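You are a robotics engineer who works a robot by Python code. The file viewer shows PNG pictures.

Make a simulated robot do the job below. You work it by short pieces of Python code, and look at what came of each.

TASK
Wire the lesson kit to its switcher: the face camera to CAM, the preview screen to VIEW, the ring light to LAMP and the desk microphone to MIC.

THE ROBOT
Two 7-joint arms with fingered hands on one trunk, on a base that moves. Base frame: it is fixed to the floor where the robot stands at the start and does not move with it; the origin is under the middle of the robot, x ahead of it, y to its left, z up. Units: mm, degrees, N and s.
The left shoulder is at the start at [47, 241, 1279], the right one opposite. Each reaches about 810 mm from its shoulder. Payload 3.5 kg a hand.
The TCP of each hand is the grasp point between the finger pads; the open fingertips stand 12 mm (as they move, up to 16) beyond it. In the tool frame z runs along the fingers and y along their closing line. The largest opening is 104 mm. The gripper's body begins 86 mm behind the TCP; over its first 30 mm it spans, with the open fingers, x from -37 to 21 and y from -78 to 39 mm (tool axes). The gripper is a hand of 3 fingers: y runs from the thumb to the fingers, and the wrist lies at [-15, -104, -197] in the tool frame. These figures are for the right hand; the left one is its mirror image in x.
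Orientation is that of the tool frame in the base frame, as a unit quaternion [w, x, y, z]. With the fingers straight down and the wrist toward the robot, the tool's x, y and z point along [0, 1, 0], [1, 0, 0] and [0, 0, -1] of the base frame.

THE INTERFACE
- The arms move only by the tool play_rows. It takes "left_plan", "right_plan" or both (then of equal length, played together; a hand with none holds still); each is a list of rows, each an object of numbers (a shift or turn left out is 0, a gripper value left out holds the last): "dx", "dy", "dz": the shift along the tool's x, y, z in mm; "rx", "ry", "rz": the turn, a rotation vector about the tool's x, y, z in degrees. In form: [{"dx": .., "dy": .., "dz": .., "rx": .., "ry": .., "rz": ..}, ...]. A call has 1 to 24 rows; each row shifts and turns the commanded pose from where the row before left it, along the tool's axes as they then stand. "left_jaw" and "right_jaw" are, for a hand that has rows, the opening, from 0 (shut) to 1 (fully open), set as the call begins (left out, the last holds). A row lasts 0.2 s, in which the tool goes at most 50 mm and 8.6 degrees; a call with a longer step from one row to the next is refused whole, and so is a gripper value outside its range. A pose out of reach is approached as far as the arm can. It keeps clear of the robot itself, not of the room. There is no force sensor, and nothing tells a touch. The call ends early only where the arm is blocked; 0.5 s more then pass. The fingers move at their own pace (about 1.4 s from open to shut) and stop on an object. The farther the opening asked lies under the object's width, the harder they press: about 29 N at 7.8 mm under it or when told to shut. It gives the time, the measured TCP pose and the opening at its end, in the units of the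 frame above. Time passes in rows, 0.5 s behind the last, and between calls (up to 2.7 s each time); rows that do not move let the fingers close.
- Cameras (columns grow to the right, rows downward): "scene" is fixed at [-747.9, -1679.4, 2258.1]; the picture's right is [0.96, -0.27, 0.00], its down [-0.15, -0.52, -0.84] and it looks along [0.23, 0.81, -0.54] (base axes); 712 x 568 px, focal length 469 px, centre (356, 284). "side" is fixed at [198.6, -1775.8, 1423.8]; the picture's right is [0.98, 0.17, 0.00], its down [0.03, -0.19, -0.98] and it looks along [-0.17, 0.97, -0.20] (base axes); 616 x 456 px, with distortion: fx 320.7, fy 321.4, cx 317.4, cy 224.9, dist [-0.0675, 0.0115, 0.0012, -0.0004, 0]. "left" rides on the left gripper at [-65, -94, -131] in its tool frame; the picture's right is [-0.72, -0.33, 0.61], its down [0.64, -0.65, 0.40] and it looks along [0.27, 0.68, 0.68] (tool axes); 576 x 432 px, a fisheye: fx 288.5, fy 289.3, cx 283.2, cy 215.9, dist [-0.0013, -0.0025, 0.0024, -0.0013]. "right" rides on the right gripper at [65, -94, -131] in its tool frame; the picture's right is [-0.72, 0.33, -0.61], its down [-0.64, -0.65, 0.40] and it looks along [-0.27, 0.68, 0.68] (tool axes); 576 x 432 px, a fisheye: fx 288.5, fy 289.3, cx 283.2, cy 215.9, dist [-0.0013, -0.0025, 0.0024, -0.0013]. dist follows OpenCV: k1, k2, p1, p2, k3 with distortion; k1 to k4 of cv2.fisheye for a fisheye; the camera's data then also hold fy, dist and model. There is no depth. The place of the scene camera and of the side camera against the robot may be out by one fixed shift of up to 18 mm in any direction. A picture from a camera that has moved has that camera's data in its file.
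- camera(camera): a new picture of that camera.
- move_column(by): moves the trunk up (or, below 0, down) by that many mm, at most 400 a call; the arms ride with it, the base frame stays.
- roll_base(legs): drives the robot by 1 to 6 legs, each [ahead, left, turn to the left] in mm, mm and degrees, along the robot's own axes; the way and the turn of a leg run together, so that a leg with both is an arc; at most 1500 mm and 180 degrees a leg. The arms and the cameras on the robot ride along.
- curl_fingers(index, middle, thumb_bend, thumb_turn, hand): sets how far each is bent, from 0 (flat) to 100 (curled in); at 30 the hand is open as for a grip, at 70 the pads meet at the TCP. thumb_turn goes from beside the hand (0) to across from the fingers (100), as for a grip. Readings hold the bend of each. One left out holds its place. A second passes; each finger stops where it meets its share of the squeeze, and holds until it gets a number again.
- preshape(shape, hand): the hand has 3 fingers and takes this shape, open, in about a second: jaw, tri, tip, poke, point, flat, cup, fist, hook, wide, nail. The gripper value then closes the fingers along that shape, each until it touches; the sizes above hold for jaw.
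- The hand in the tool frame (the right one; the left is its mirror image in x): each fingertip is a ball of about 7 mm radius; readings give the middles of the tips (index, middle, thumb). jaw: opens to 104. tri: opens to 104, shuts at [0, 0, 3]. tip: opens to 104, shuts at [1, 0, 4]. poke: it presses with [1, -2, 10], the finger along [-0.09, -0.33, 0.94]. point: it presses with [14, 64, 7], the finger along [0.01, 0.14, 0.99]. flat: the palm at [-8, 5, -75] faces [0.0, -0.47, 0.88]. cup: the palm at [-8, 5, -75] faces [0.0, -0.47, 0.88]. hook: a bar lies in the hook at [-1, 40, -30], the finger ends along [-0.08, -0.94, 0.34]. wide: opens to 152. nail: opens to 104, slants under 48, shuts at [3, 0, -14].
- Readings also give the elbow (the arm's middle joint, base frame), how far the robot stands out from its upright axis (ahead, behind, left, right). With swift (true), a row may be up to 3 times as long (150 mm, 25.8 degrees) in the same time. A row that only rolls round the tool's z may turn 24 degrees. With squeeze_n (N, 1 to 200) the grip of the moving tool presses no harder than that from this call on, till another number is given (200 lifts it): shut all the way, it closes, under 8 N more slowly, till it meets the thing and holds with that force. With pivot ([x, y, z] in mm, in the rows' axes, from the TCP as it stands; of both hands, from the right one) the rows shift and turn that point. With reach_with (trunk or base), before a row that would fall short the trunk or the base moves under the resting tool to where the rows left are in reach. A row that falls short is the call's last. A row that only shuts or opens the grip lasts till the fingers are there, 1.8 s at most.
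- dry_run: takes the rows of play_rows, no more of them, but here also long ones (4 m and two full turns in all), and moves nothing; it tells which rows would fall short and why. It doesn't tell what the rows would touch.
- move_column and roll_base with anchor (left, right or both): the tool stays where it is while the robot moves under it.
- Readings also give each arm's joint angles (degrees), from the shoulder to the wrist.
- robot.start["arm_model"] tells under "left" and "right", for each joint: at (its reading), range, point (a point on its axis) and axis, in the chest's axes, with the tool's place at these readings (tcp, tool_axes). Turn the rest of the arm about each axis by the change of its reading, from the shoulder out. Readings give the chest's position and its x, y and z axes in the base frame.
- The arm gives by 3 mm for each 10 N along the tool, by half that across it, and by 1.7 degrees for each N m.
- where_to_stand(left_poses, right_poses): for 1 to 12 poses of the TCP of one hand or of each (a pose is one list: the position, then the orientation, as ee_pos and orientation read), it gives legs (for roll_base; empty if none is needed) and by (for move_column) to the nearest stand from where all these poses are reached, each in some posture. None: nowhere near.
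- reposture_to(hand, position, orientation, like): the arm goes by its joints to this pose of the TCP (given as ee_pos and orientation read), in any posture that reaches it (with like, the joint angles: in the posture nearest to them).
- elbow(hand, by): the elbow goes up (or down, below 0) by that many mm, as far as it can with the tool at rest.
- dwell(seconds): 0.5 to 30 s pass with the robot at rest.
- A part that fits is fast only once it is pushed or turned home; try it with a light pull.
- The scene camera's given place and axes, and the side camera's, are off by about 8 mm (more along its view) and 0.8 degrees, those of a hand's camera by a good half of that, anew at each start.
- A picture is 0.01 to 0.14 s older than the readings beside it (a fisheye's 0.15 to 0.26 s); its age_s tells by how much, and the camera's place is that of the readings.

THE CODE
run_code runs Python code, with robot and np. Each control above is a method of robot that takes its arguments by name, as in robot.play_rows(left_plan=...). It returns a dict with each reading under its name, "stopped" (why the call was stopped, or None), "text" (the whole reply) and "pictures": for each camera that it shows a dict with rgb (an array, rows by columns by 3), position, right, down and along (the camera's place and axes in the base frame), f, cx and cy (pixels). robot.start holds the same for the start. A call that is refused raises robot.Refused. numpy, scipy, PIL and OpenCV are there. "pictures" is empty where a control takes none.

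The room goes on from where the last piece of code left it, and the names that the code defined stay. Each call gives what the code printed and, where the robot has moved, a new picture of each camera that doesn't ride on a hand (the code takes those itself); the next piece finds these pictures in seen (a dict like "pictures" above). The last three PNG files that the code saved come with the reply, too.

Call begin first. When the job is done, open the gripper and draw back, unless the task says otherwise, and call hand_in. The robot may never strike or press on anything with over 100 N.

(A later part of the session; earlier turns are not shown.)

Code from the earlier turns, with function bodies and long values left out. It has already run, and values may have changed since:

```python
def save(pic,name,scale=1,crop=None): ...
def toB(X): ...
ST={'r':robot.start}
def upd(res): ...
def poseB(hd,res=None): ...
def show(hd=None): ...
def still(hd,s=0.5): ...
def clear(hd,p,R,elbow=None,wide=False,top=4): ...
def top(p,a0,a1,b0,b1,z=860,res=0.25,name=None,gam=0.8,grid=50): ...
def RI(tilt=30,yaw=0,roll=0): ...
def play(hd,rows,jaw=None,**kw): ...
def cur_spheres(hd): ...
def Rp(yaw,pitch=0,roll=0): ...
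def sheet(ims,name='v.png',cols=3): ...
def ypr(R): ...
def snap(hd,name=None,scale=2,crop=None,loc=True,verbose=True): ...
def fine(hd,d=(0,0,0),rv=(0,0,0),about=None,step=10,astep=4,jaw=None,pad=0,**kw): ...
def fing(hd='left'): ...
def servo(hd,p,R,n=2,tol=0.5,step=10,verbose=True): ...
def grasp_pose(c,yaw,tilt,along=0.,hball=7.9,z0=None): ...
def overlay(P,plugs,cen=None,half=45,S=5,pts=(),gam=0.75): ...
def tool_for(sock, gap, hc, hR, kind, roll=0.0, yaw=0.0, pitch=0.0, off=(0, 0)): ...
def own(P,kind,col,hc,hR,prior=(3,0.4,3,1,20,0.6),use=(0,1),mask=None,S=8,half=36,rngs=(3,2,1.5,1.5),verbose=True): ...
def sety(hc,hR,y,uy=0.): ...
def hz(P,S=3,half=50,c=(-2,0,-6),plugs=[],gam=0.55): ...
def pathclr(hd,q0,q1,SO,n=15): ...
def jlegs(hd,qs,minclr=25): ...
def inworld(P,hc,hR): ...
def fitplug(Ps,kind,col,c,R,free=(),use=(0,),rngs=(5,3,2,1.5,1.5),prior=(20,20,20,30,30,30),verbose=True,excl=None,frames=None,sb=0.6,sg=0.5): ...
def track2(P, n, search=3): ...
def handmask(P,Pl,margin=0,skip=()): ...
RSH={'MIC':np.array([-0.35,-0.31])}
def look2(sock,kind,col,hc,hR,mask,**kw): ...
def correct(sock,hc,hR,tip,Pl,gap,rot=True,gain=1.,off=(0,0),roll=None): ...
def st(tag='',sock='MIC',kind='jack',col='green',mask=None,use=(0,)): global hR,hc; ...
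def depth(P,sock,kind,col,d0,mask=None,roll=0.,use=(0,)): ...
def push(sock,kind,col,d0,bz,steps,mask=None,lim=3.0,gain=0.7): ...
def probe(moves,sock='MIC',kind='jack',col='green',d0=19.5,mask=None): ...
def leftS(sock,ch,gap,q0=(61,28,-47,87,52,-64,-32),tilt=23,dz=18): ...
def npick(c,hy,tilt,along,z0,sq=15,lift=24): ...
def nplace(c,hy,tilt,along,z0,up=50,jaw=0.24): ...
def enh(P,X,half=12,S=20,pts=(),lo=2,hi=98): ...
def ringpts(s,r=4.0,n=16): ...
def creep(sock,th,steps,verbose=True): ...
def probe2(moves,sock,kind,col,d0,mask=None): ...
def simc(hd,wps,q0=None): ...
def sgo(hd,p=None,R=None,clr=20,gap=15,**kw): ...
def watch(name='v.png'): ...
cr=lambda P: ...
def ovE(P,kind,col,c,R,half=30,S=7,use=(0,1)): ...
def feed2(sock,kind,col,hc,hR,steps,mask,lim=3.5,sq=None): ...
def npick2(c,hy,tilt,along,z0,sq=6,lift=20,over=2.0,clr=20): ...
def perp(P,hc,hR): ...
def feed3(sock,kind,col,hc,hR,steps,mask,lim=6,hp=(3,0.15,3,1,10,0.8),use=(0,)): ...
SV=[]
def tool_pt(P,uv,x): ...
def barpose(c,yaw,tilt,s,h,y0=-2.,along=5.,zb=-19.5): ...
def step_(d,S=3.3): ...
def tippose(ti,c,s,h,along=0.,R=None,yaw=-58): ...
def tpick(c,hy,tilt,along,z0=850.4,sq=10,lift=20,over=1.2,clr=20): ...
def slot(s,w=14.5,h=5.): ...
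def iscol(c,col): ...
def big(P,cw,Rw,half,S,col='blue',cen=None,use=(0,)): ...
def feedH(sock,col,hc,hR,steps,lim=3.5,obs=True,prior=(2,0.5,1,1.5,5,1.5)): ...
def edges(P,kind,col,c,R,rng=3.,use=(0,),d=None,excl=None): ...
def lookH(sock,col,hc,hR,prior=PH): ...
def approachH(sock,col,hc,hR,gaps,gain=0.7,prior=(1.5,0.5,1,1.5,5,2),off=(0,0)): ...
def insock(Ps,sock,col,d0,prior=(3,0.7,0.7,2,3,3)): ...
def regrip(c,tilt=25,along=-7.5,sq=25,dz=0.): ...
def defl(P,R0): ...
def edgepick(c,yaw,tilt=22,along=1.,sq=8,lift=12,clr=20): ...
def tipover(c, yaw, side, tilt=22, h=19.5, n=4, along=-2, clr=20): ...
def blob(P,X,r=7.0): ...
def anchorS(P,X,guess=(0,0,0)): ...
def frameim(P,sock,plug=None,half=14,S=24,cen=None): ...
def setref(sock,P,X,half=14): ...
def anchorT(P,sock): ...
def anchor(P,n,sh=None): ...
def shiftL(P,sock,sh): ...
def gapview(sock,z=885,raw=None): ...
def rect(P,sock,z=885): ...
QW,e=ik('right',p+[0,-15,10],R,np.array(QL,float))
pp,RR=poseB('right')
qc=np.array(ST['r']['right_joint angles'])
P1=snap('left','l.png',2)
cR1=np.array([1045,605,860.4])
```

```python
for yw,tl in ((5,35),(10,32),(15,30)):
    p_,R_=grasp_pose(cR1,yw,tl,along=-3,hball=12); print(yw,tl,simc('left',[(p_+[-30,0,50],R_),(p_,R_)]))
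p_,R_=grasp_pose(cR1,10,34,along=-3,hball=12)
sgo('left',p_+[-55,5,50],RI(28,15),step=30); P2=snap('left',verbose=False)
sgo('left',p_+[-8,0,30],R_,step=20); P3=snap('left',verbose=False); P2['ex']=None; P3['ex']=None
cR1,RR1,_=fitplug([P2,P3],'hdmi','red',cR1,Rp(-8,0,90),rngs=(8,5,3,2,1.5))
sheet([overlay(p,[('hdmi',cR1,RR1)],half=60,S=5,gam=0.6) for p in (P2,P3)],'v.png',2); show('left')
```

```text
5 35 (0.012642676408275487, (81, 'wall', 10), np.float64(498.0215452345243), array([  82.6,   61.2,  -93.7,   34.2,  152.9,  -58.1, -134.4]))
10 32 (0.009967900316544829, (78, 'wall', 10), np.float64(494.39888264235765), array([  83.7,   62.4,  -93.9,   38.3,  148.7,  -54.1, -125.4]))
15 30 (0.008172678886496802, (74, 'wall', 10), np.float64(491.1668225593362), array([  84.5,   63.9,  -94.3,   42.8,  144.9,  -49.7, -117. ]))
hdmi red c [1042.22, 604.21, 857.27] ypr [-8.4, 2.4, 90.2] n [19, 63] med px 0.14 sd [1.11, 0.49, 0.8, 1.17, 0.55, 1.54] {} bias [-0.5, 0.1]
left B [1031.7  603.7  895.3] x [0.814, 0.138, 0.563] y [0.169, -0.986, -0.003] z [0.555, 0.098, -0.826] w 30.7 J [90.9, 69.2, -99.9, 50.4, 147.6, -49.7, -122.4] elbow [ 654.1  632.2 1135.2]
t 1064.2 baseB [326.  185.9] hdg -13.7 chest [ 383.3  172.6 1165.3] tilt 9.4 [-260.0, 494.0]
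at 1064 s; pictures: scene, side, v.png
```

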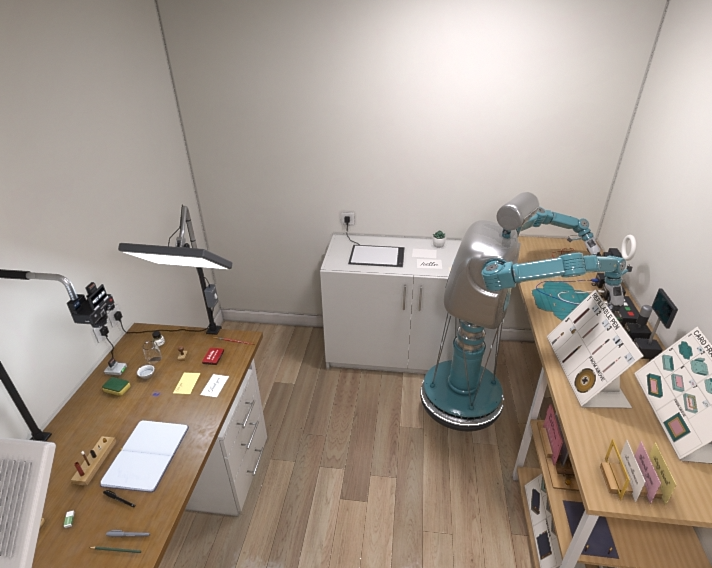

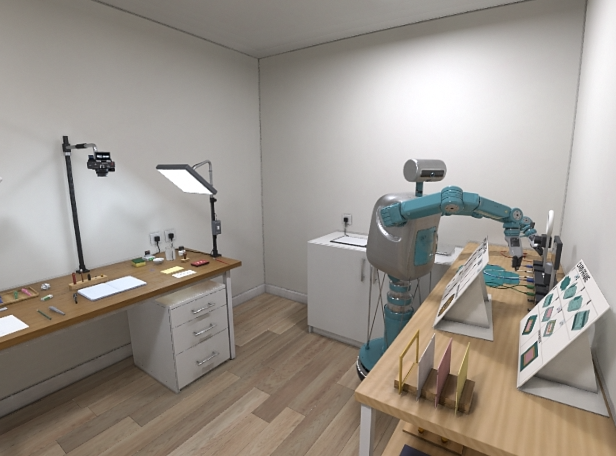

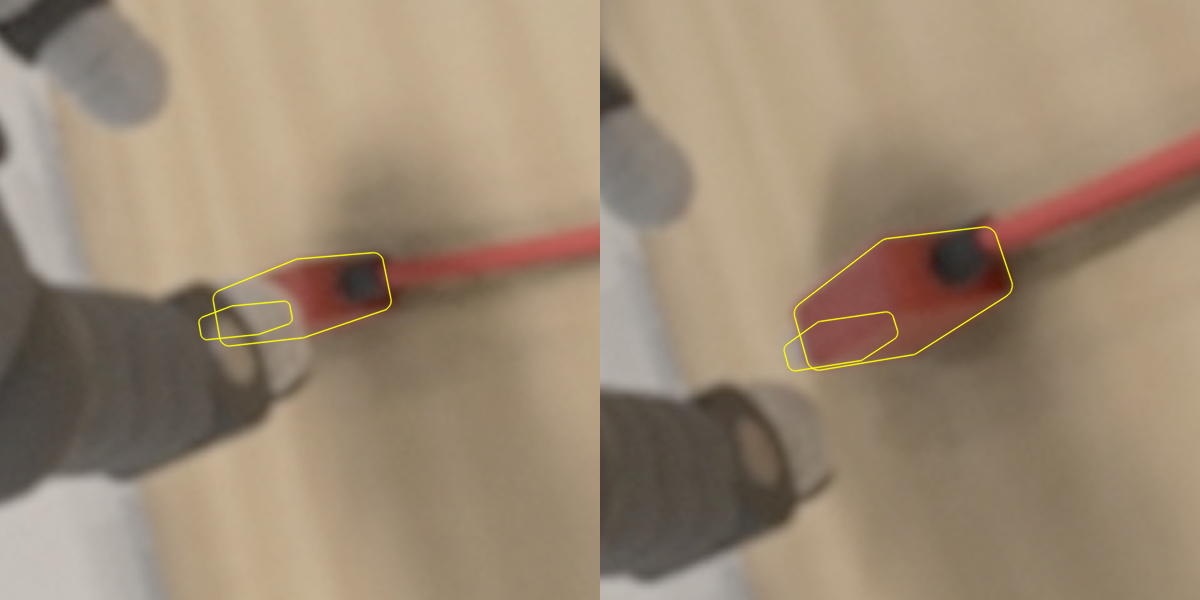

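```python
cR1,RR1,_=fitplug([P2,P3],'hdmi','red',[1039,605.5,860.4],Rp(-8,0,90),prior=(5,5,0.3,5,2,10),rngs=(3,2,1.5))
hc,hR=edgepick(cR1,2,tilt=35,along=-1,sq=9,lift=12)
wps=[(np.array([980,590,880.]),RI(35,-5)),(np.array([900,560,880.]),RI(32,-30)),(np.array([820,560,880.]),RI(32,-55)),(np.array([760,570,880.]),RI(32,-72))]
print(simc('left',wps)); ims=[]
if 5<ST['r']['left_width']<13:
    for p,R in wps:
        sgo('left',p,R,step=15,astep=4); P1=snap('left',verbose=False); print(ST['r']['left_width'],ST['r']['left_joint angles']); ims.append(np.asarray(P1['rgb']))
sheet(ims,'v.png',2)
```

```text
hdmi red c [1038.08, 606.09, 860.32] ypr [-8.2, 2.4, 90.3] n [17, 63] med px 0.18 sd [0.47, 0.2, 0.29, 1.26, 0.53, 1.51] {} bias [-0.1, -0.3]
tip [68.0, 100.0, 66.0, 100.0] [[-0.6, 9.6, 3.7], [9.0, -3.5, -58.3], [-0.6, -11.9, 2.2]] 10.0
(0.29580074825263253, (101, 'cambox', 7), np.float64(484.72796220965256), array([  30.2,   87. ,  -38.4,   79.5,  129.6,  -99.6, -171. ]))
10.0 [70.5, 74.5, -74.4, 56.8, 141.5, -60.3, -132.3]
10.0 [68.1, 79.2, -73.1, 65.2, 139.6, -77.0, -144.6]
10.0 [65.3, 83.4, -72.6, 72.2, 135.9, -91.5, -160.3]
9.6 [62.7, 87.9, -73.1, 79.5, 131.6, -97.8, -172.1]
at 1078 s; pictures: scene, side, v.png
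```

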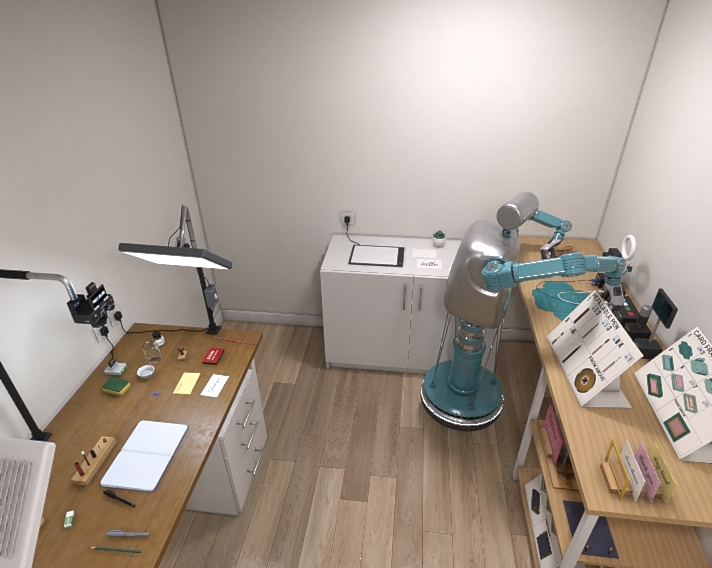

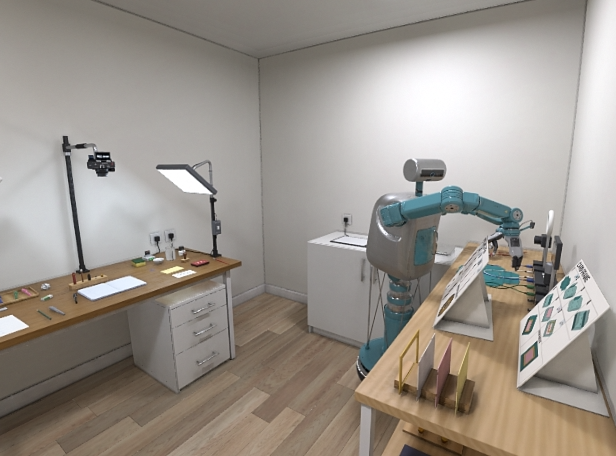

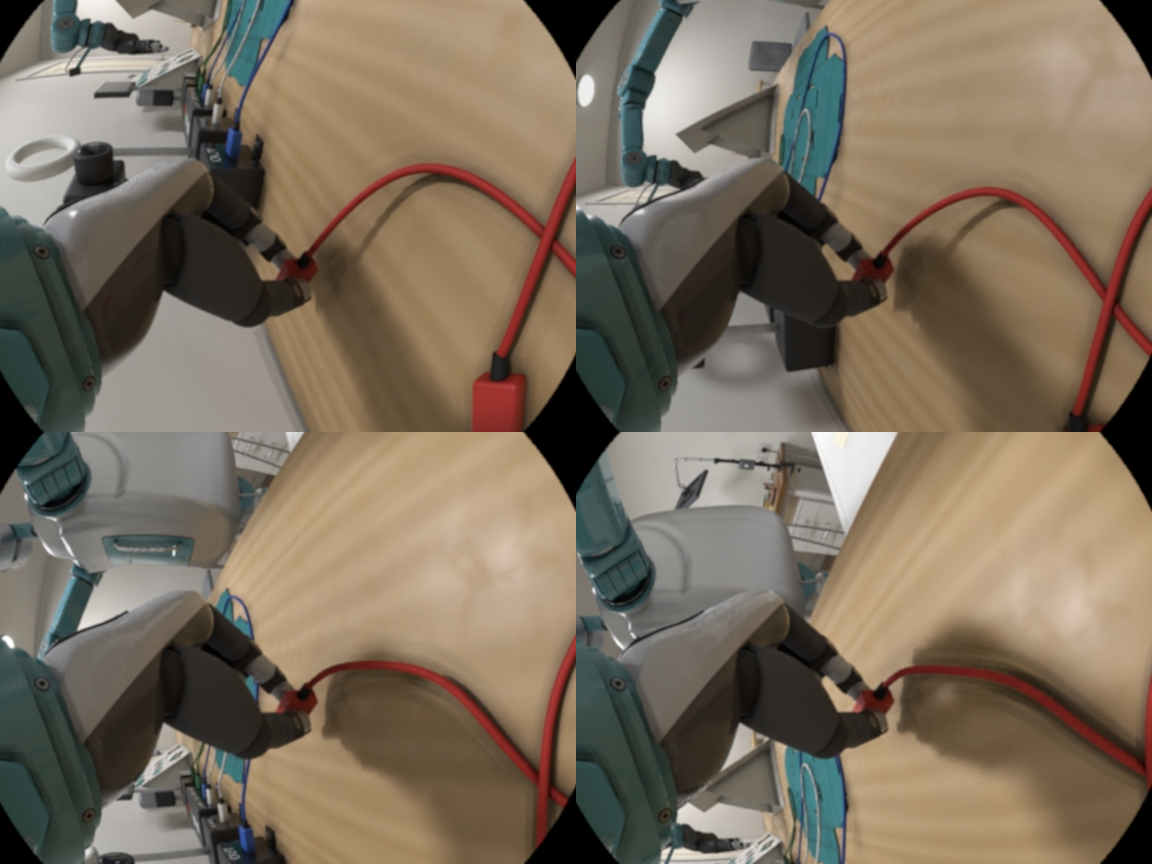

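```python
Rt=RI(33,-70); pt=np.array([745,565,861.2])-Rt@hc
sgo('left',pt+[0,0,8],Rt,step=12,astep=4); P1=servo('left',pt,Rt,n=1,step=5,verbose=False)
play('left',[{}],jaw=0.3); still('left'); fine('left',[0,0,30],step=12,pad=1); P2=snap('left',verbose=False)
sgo('left',[850,660,960],RI(22,10),step=30); P1=snap('left','l.png',2); show('left')
sheet([top(P1,680,1080,480,930,z=855,res=0.5,grid=50),hz(P2,S=4,half=72)],'v.png',2)
```

```text
left B [851.9 659.5 961. ] x [0.914, 0.164, 0.371] y [0.173, -0.985, 0.009] z [0.366, 0.056, -0.929] w 30.8 J [132.0, 103.4, -115.9, 82.7, 119.3, -74.1, -96.5] elbow [ 501.3  697.1 1127.5]
t 1086.8 baseB [326.  185.9] hdg -13.7 chest [ 383.4  172.6 1165.9] tilt 9.3 [-255.0, 499.0]
at 1087 s; pictures: scene, side, l.png, v.png
```

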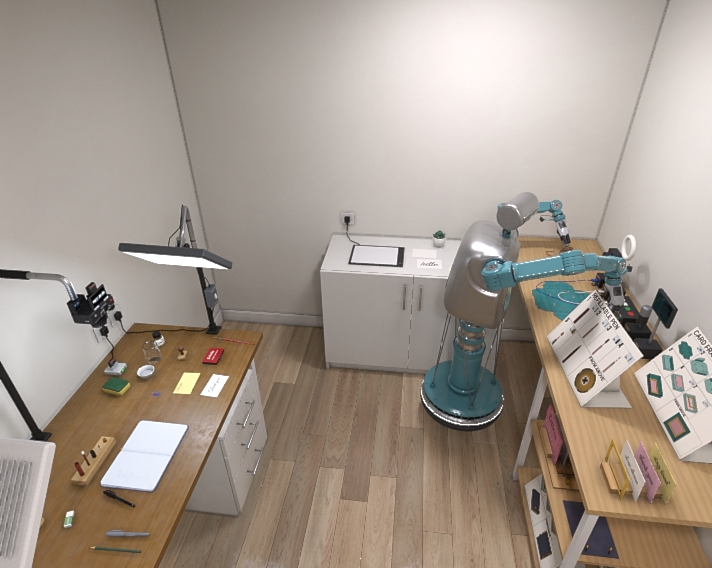

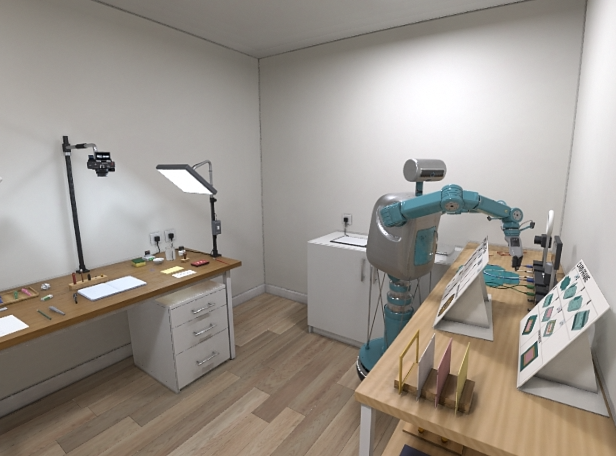

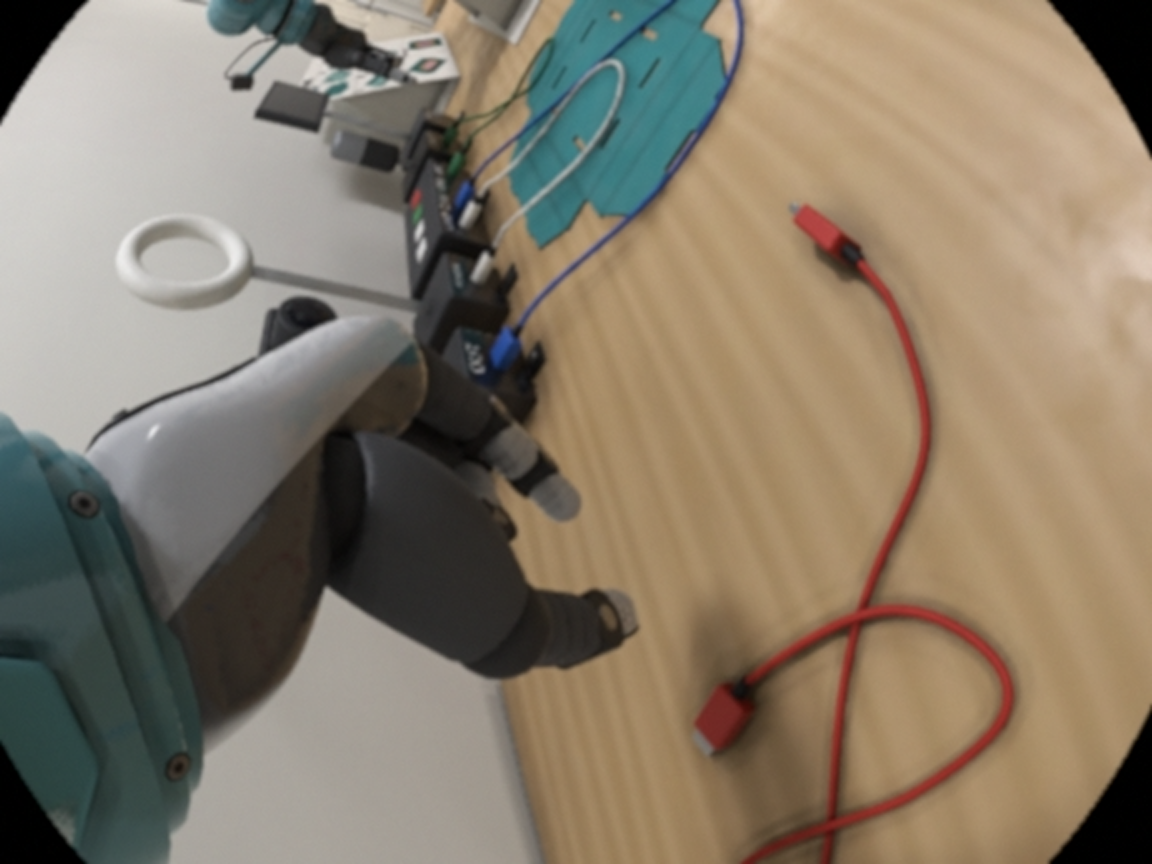

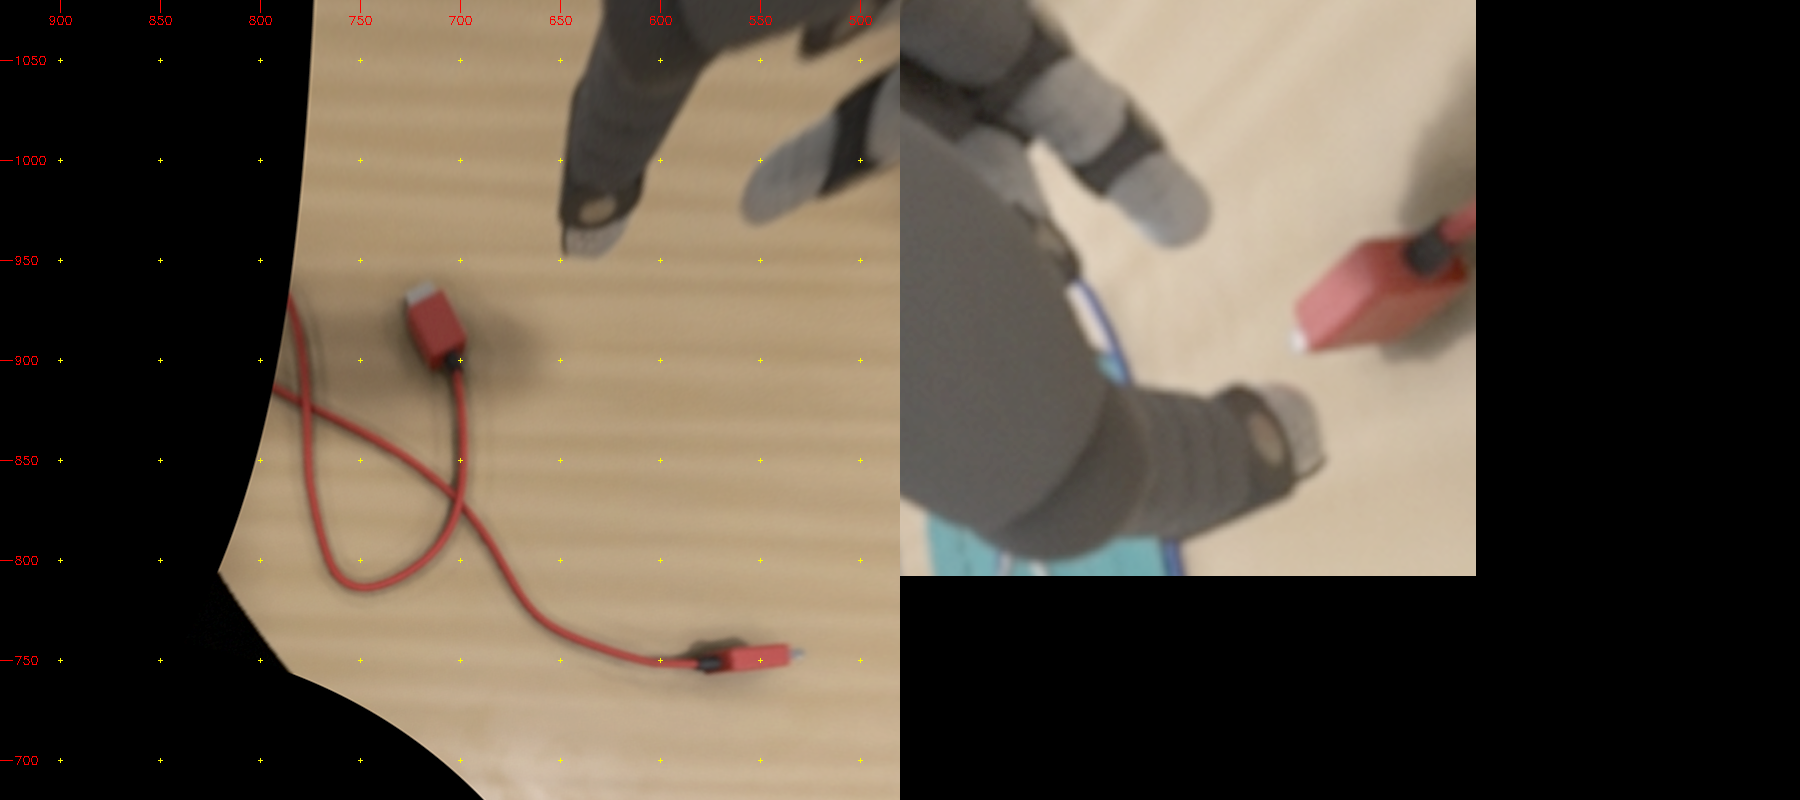

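```python
play('left',[{}],jaw=0.28); P1['ex']=None
cR2,RR2,_=fitplug([P1],'hdmi','red',[913,711,855.7],Rp(22,0,0),prior=(10,10,0.3,8,3,15),rngs=(6,4,3,2,1.5))
p_,R_=grasp_pose(cR2,ypr(RR2)[0],28,along=-6,hball=7.9,z0=850.4); sgo('left',p_+[0,0,25],R_,step=25); P3=snap('left',verbose=False); P3['ex']=None
c3,R3,_=fitplug([P3],'hdmi','red',cR2,RR2,prior=(10,10,0.3,8,3,15),rngs=(6,4,3,2,1.5))
cR2,RR2,_=fitplug([P1,P3],'hdmi','red',c3,R3,prior=(10,10,1,8,3,15),rngs=(4,3,2,1.5))
sheet([overlay(p,[('hdmi',cR2,RR2)],half=45,S=6,gam=0.6) for p in (P1,P3)],'v.png',2); show('left')
```

```text
hdmi red c [913.94, 712.15, 855.69] ypr [28.3, 0.2, 0.2] n [56] med px 0.2 sd [0.35, 0.13, 0.3, 3.24, 1.84, 1.14] {} bias [-0.2]
hdmi red c [910.3, 709.85, 855.65] ypr [28.1, 1.6, -2.0] n [72] med px 0.19 sd [0.42, 0.09, 0.3, 1.67, 0.93, 0.72] {} bias [-0.7]
hdmi red c [909.67, 710.0, 856.16] ypr [28.1, 1.5, -1.8] n [35, 72] med px 0.14 sd [0.57, 0.1, 0.45, 1.66, 0.9, 0.65] {} bias [-0.4, -0.8]
left B [907.8 709.4 886.6] x [0.776, 0.423, 0.468] y [0.478, -0.878, 0.001] z [0.412, 0.223, -0.884] w 29.8 J [128.8, 97.5, -132.9, 73.7, 128.7, -44.4, -99.8] elbow [ 528.8  693.  1137.2]
t 1088.7 baseB [326.  185.9] hdg -13.7 chest [ 383.3  172.8 1165.9] tilt 9.3 [-260.0, 494.0]
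at 1089 s; pictures: scene, side, v.png
```

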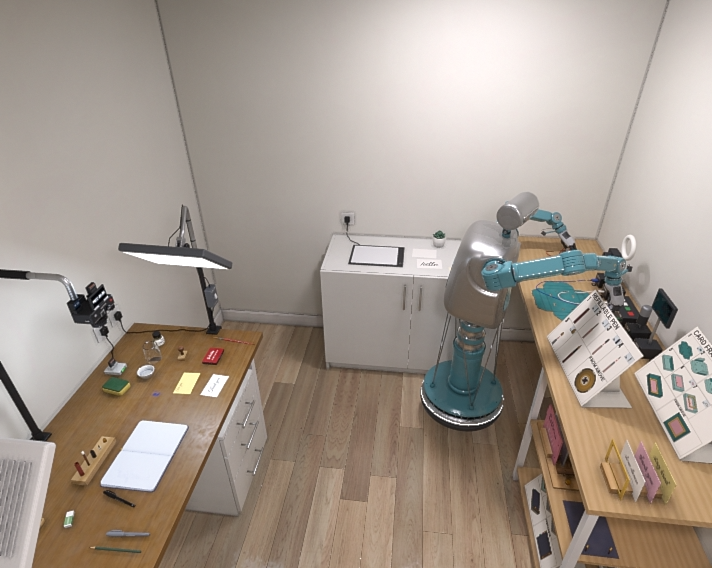

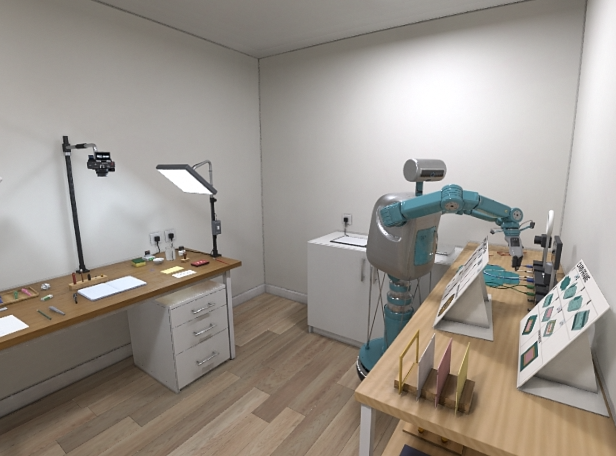

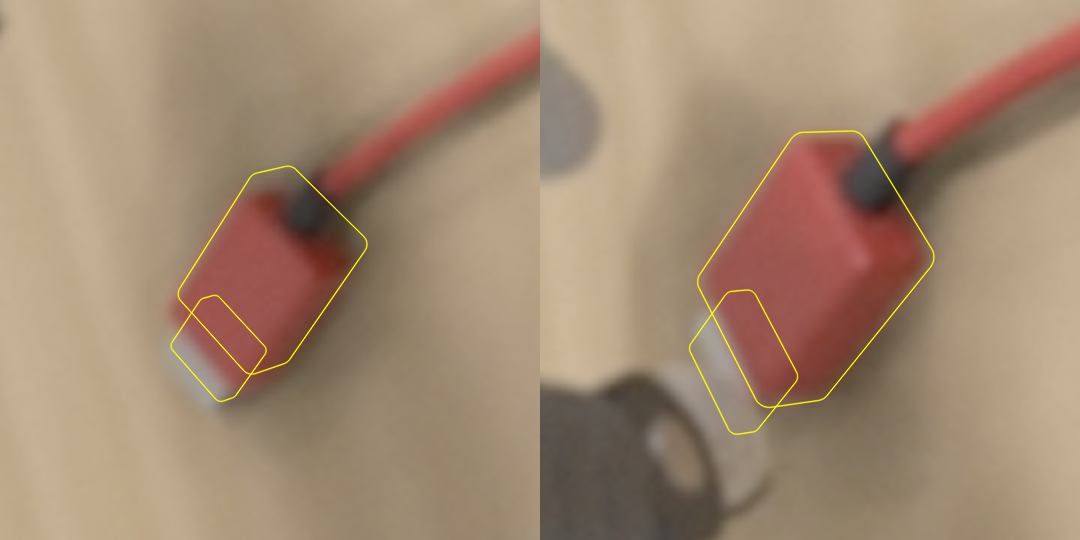

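```python
still('left'); P3=snap('left',verbose=False); P3['ex']=None; cR2,RR2,_=fitplug([P3],'hdmi','red',c3,R3,prior=(10,10,0.1,2,2,15))
p_,R_=grasp_pose(cR2,28,28,along=-6,hball=7.9,z0=850.4)
servo('left',p_+[0,0,12],R_,n=1,verbose=False); P0=servo('left',p_+[0,0,5],R_,n=1,verbose=False); P0['ex']=None
cR2,RR2,_=fitplug([P0],'hdmi','red',cR2,RR2,prior=(10,10,0.1,2,2,15)); ims=[hz(P0,S=4,half=45,c=(0,0,6))]
T=P0['T']; hc=T[1].T@(cR2-T[0]); hR=T[1].T@Rp(28,0,0); print(hc.round(1)); zc=T[0][2]-p_[2]
for i in range(4):
    fine('left',[0,0,-1.6],step=3,pad=2); zc-=1.6; P0=snap('left',verbose=False)
    hc,hR,im=own(P0,'hdmi','red',hc,hR,prior=(3,0.1,3,1,1,1),use=(0,),verbose=False,S=4,half=45); ims.append(im)
    print('cmd',round(zc,1),'is',(P0['T'][0]-p_).round(1).tolist(),'hc',hc.round(1).tolist(),perp(P0,hc,hR),np.array(ST['r']['left_fingertips'])[[0,2]].tolist())
sheet(ims,'v.png',5)
```

```text
hdmi red c [911.68, 710.22, 855.65] ypr [27.4, 1.0, -2.3] n [73] med px 0.1 sd [0.18, 0.07, 0.1, 1.26, 0.79, 0.61] {} bias [-0.6]
hdmi red c [911.87, 709.58, 855.65] ypr [26.7, -0.1, -1.1] n [55] med px 0.12 sd [0.23, 0.12, 0.1, 1.44, 0.77, 0.82] {} bias [-0.2]
[ 1.4 -1.9 12.6]
cmd 2.9 is [-0.3, -1.1, 2.7] hc [3.4, -1.9, 11.9] (7.2, 5.6) [[-0.3, 22.3, 3.8], [-0.5, -21.7, 3.4]]
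cmd 1.3 is [0.2, -1.8, 1.6] hc [3.6, -1.9, 11.0] (6.9, 4.7) [[-0.3, 22.3, 3.8], [-0.5, -21.7, 3.4]]
cmd -0.3 is [0.0, -2.1, 0.8] hc [4.5, -1.9, 10.4] (7.4, 3.9) [[-0.3, 22.3, 3.8], [-0.5, -21.7, 3.4]]
cmd -1.9 is [-0.1, -2.6, 0.8] hc [5.0, -1.9, 10.9] (7.3, 4.6) [[-0.6, 20.3, 4.1], [1.5, -21.7, 2.9]]
at 1095 s; pictures: scene, side, v.png
```

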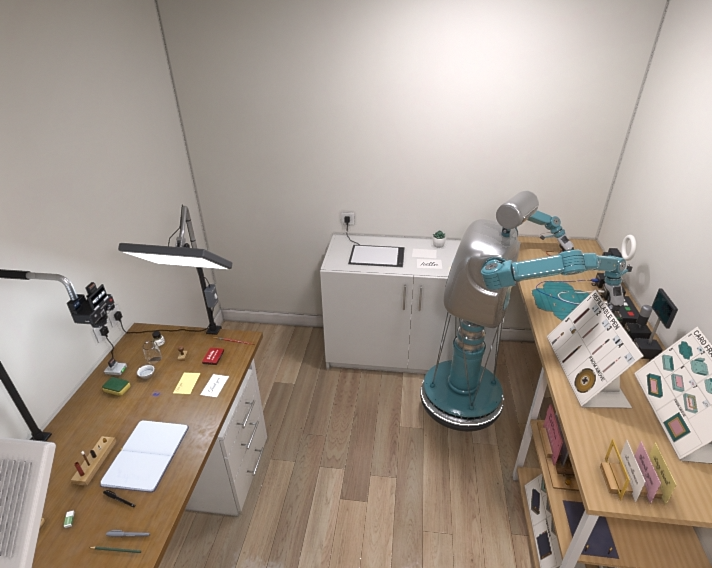

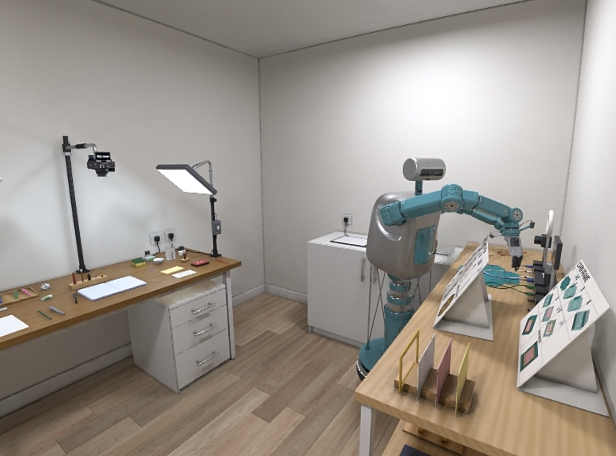

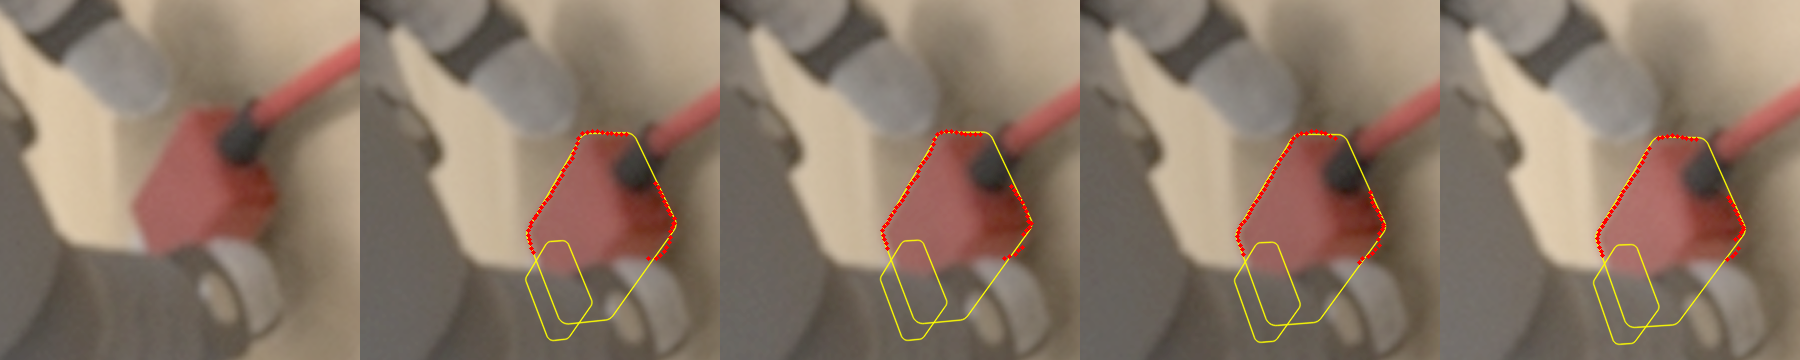

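```python
play('left',[{}],jaw=0.,squeeze_n=10); still('left'); fing(); fine('left',[0,0,9],step=4,pad=1); ims=[]; hc=np.array([4.5,-0.3,10.3])
for sq in (10,15,15,15):
    play('left',[{}]*5,squeeze_n=sq); P2=snap('left',verbose=False); fing()
    hc,hR,im=own(P2,'hdmi','red',hc,hR,prior=(2,0.5,2,3,10,3),use=(0,),half=45,S=5,rngs=(4,3,2,1.5)); ims.append(im); print(sq,perp(P2,hc,hR))
    if ST['r']['left_width']<10: break
sheet(ims,'v.png',4)
```

```text
tip [62.0, 95.0, 65.0, 100.0] [[-0.7, 16.4, 4.3], [9.2, -3.1, -50.4], [-0.7, -13.8, 3.0]] 15.3
tip [63.0, 99.0, 65.0, 100.0] [[-0.7, 16.4, 4.3], [8.5, -3.2, -57.3], [0.6, -14.9, 2.3]] 15.7
own 929 hc [3.07, 0.06, 8.55] u [0.87, -0.015, 0.493] | world ypr [28.9, -1.6, 1.0] tip [931.6, 719.51, 862.49] n 50
10 (5.3, 3.0)
tip [63.0, 100.0, 65.0, 100.0] [[0.4, 15.1, 3.8], [8.2, -2.2, -58.5], [0.6, -14.9, 2.3]] 14.4
own 930 hc [3.56, 0.03, 9.4] u [0.874, -0.034, 0.484] | world ypr [30.0, -1.1, -0.4] tip [932.15, 720.26, 862.16] n 47
15 (5.7, 4.1)
tip [63.0, 100.0, 65.0, 100.0] [[0.4, 15.1, 3.8], [8.2, -2.2, -58.5], [0.6, -14.9, 2.3]] 14.4
own 931 hc [3.56, 0.13, 9.45] u [0.879, -0.039, 0.476] | world ypr [30.3, -0.5, -0.2] tip [932.13, 720.31, 862.33] n 47
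15 (5.7, 4.2)
tip [63.0, 100.0, 65.0, 100.0] [[0.4, 15.1, 3.8], [8.2, -2.2, -58.5], [0.6, -14.9, 2.3]] 14.4
own 932 hc [3.9, 0.15, 9.72] u [0.881, -0.046, 0.471] | world ypr [30.7, -0.2, -1.0] tip [932.44, 720.63, 862.37] n 47
15 (6.1, 4.3)
at 1101 s; pictures: scene, side, v.png
```

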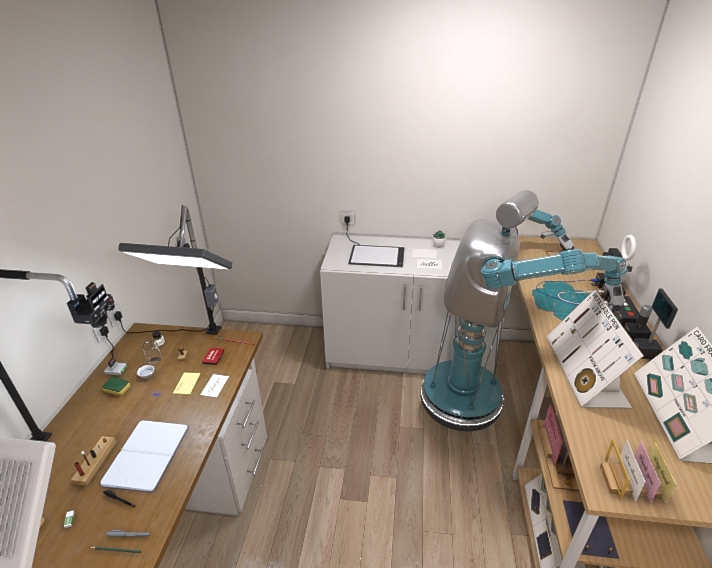

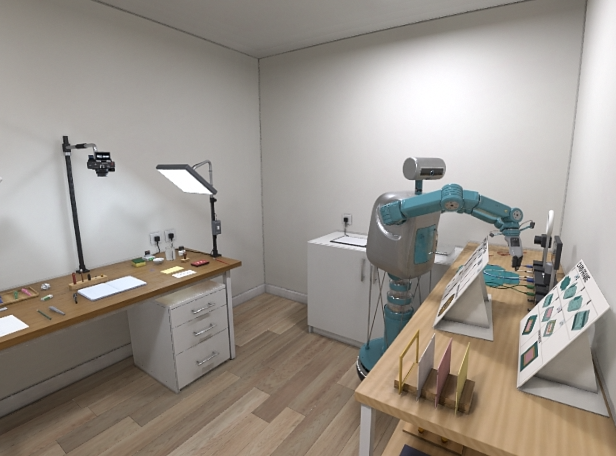

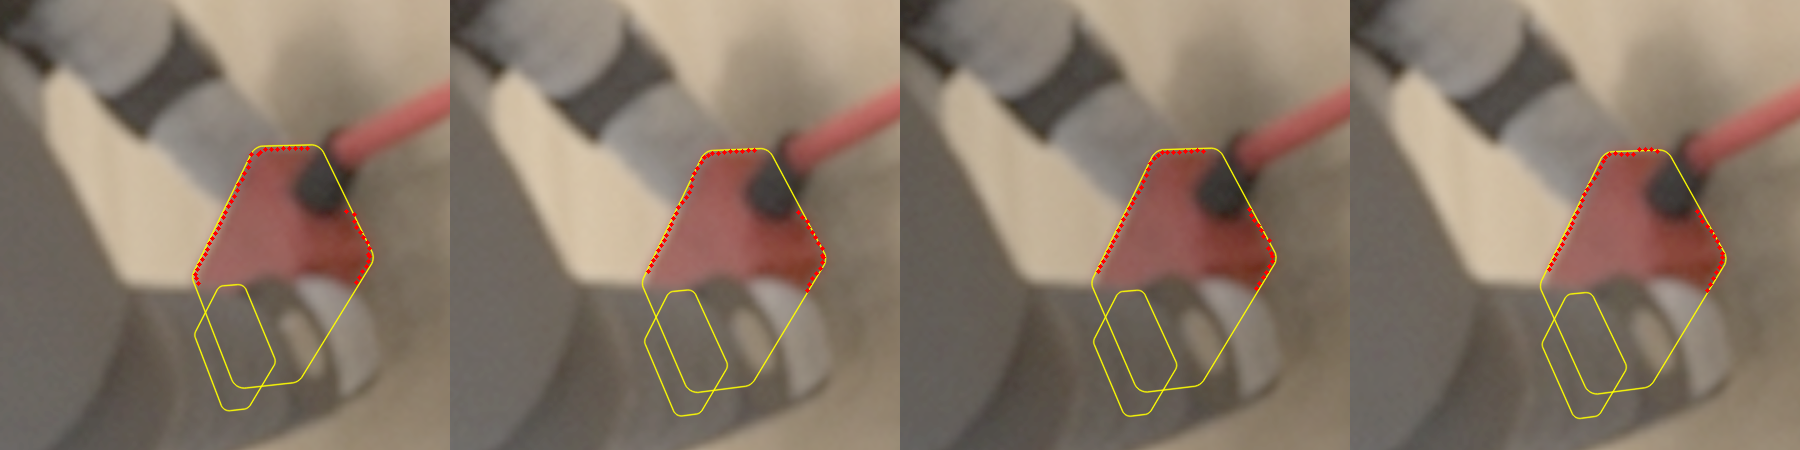

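```python
play('left',[{}],squeeze_n=12)
wps=[(np.array([925,700,898.]),RI(28,20)),(np.array([930,630,900.]),RI(28,-10)),(np.array([900,540,900.]),RI(28,-42)),(np.array([855,420,905.]),RI(28,-55)),(np.array([820,300,905.]),RI(28,-55)),(np.array([795,190,905.]),RI(28,-45)),(np.array([825,130,905.]),RI(28,-15)),(np.array([880,123,900.]),RI(28,0))]
print(simc('left',wps)); ims=[]; full=[]
for p,R in wps:
    sgo('left',p,R,step=16,astep=3.5); P2=snap('left',verbose=False); full.append(np.asarray(P2['rgb']))
    hc,hR,im=own(P2,'hdmi','red',hc,hR,prior=(2,0.3,2,3,10,3),use=(0,),rngs=(3,2,1.5),half=45,S=4); ims.append(im); pp=perp(P2,hc,hR); print(ST['r']['left_width'],pp)
    if ST['r']['left_width']<10 or pp[1]>7.5: break
sheet(ims,'v.png',4); sheet(full[2::2]+[full[-1]],'w.png',2); show('left')
```

```text
(22.216304422335654, (54, 'camhead', 2), np.float64(51.079062621963274), array([ 124. ,   21.1, -146. ,  103.6,  163. ,    9.7,  -82.3]))
own 933 hc [3.53, 0.19, 9.12] u [0.882, -0.041, 0.47] | world ypr [22.2, 0.1, 1.5] tip [952.98, 710.93, 892.29] n 47
13.8 (5.8, 3.8)
own 934 hc [3.45, 0.23, 9.16] u [0.88, -0.031, 0.473] | world ypr [-8.2, -0.1, 1.5] tip [960.0, 625.54, 891.55] n 50
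13.8 (5.8, 3.8)
own 935 hc [3.39, 0.27, 9.18] u [0.875, -0.019, 0.485] | world ypr [-41.1, -1.2, 0.7] tip [921.18, 518.82, 892.85] n 50
13.8 (5.8, 3.8)
own 936 hc [3.6, 0.3, 9.16] u [0.892, -0.036, 0.45] | world ypr [-52.9, 1.1, 1.3] tip [874.75, 394.92, 897.91] n 37
13.8 (5.8, 3.9)
own 937 hc [3.72, 0.32, 8.91] u [0.894, -0.036, 0.446] | world ypr [-52.8, 1.5, 1.8] tip [838.57, 276.69, 899.22] n 24
13.8 (5.8, 3.7)
own 938 hc [3.46, 0.35, 9.32] u [0.879, -0.018, 0.477] | world ypr [-44.1, -0.4, 1.2] tip [816.11, 169.73, 895.09] n 40
13.8 (5.9, 4.0)
Traceback (most recent call last):
  File "code279", line 5, in <module>
    sgo('left',p,R,step=16,astep=3.5); P2=snap('left',verbose=False); full.append(np.asarray(P2['rgb']))
    ~~~^^^^^^^^^^^^^^^^^^^^^^^^^^^^^^
  File "code136", line 16, in sgo
    if e>3 or w[0]<clr or g<gap: raise Short('not run: err %.1f worst %s gap %.0f q %s'%(e,w,g,q.round()))
                                 ^^^^^^^^^^^^^^^^^^^^^^^^^^^^^^^^^^^^^^^^^^^^^^^^^^^^^^^^^^^^^^^^^^^^^^^^^
Short: not run: err 8.1 worst (134, 'camhead', 2) gap 91 q [ 130.   25. -146.  115.  163.    7.  -93.]
at 1114 s; pictures: scene, side
```

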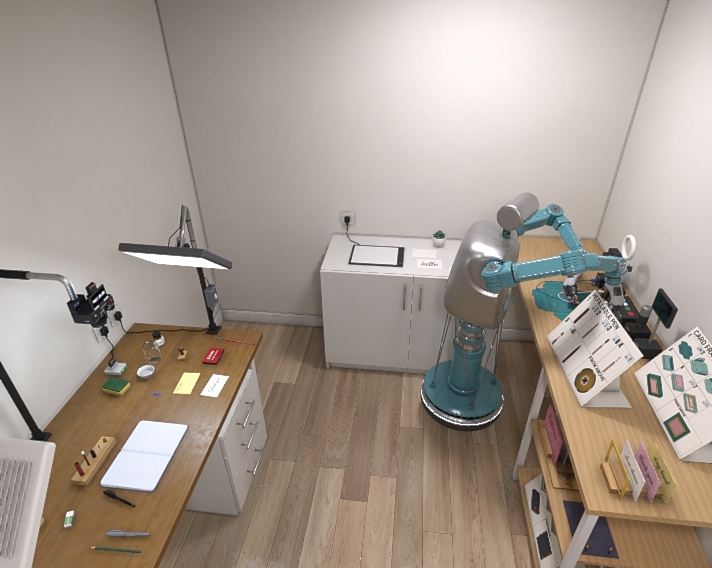

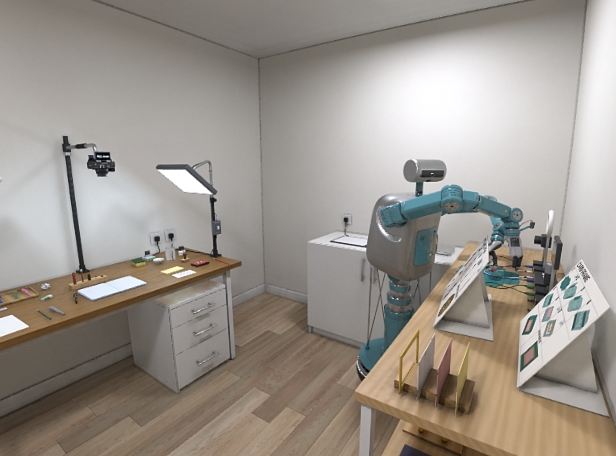

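```python
show('left')
upd(robot.elbow(hand='left',by=-45)); show('left')
print(simc('left',wps[6:]+[(np.array([950,121,888.]),RI(25,0))]))
```

```text
left B [794.  191.5 900.2] x [0.623, -0.626, 0.469] y [-0.709, -0.705, 0.0] z [0.331, -0.333, -0.883] w 13.8 J [108.2, 51.8, -116.3, 113.1, 124.6, -34.5, -94.8] elbow [ 712.   564.1 1182.1]
t 1114.1 baseB [326.  185.9] hdg -13.7 chest [ 382.7  170.8 1164.3] tilt 9.4 [-260.0, 494.0]
left B [793.9 191.5 900.7] x [0.62, -0.628, 0.471] y [-0.711, -0.703, -0.001] z [0.332, -0.334, -0.882] w 13.8 J [93.6, 54.5, -98.0, 112.9, 113.2, -43.0, -87.6] elbow [ 710.4  575.9 1138.1]
t 1115.2 baseB [326.  185.9] hdg -13.7 chest [ 383.4  171.6 1166.2] tilt 9.3 [-260.0, 494.0]
(0.010427727618690182, (23, 'sw', 11), np.float64(41.73760323950353), array([ 90.3,  32.4, -93.4,  86. ,  74.5, -38.2, -25.7]))
at 1115 s; pictures: scene, side
```

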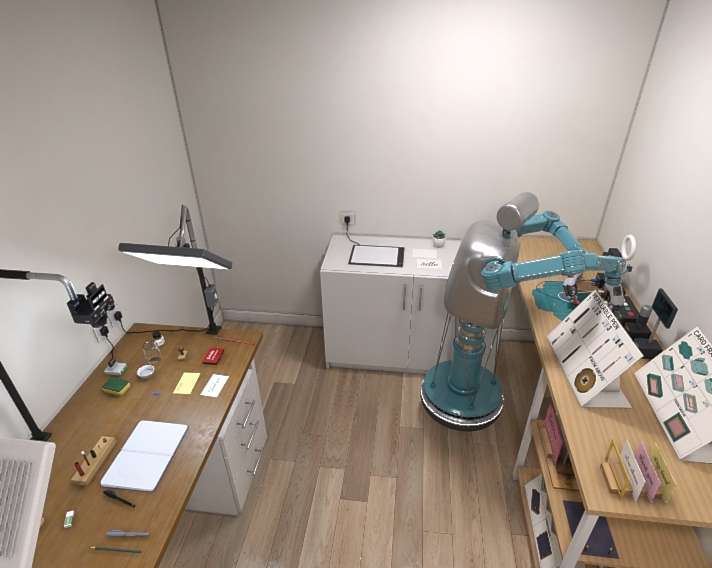

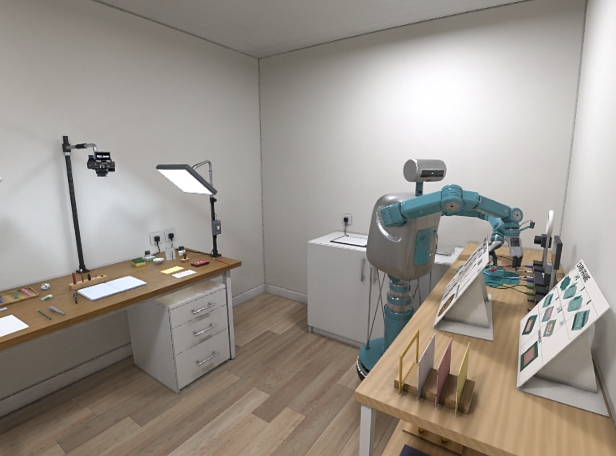

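```python
for p,R in wps[6:]:
    sgo('left',p,R,step=16,astep=3.5)
play('left',[{}]*3,squeeze_n=15); RSH['VIEW']=np.zeros(2)
hc,hR,ims0,tip,Pl,Pr=lookH('VIEW','red',hc,hR,prior=(2,1,2,3,10,3)); save(Pl,'l.png',2)
pt,Rt=tool_for('VIEW',28,hc,hR,'hdmi'); sgo('left',pt,Rt,step=10,astep=3); pt,Rt=tool_for('VIEW',12,hc,hR,'hdmi'); servo('left',pt,Rt,n=1,step=6)
hc,hR,ims,tip,Pl,Pr=lookH('VIEW','red',hc,hR,prior=(2,1,2,3,10,3)); print(perp(Pl,hc,hR),list(Pl['obs']),list(Pr['obs']))
sheet(ims0+ims,'v.png',4)
```

```text
both t 1119.5 hc [3.05, 0.2, 9.51] u [0.872, 0.011, 0.49] | ypr [-0.9, -1.4, -0.7] tip [-66.73, 1.89, 12.9] [48, 63] w 13.8
  servo err [15.66, -0.53, -0.71] [-0.11, 0.03, -0.13] 2
  servo err [0.35, -0.76, -0.48] [-0.17, 0.24, -0.3] 2
both t 1122.2 hc [3.68, 0.62, 9.54] u [0.894, 0.02, 0.448] | ypr [-0.4, 3.0, 1.6] tip [-11.79, 0.3, 2.01] [47, 39] w 14.2
(6.6, 4.0) ['wCAM', 'btn1'] ['btn1', 'btn2', 'btn3']
at 1122 s; pictures: scene, side, l.png, v.png
```

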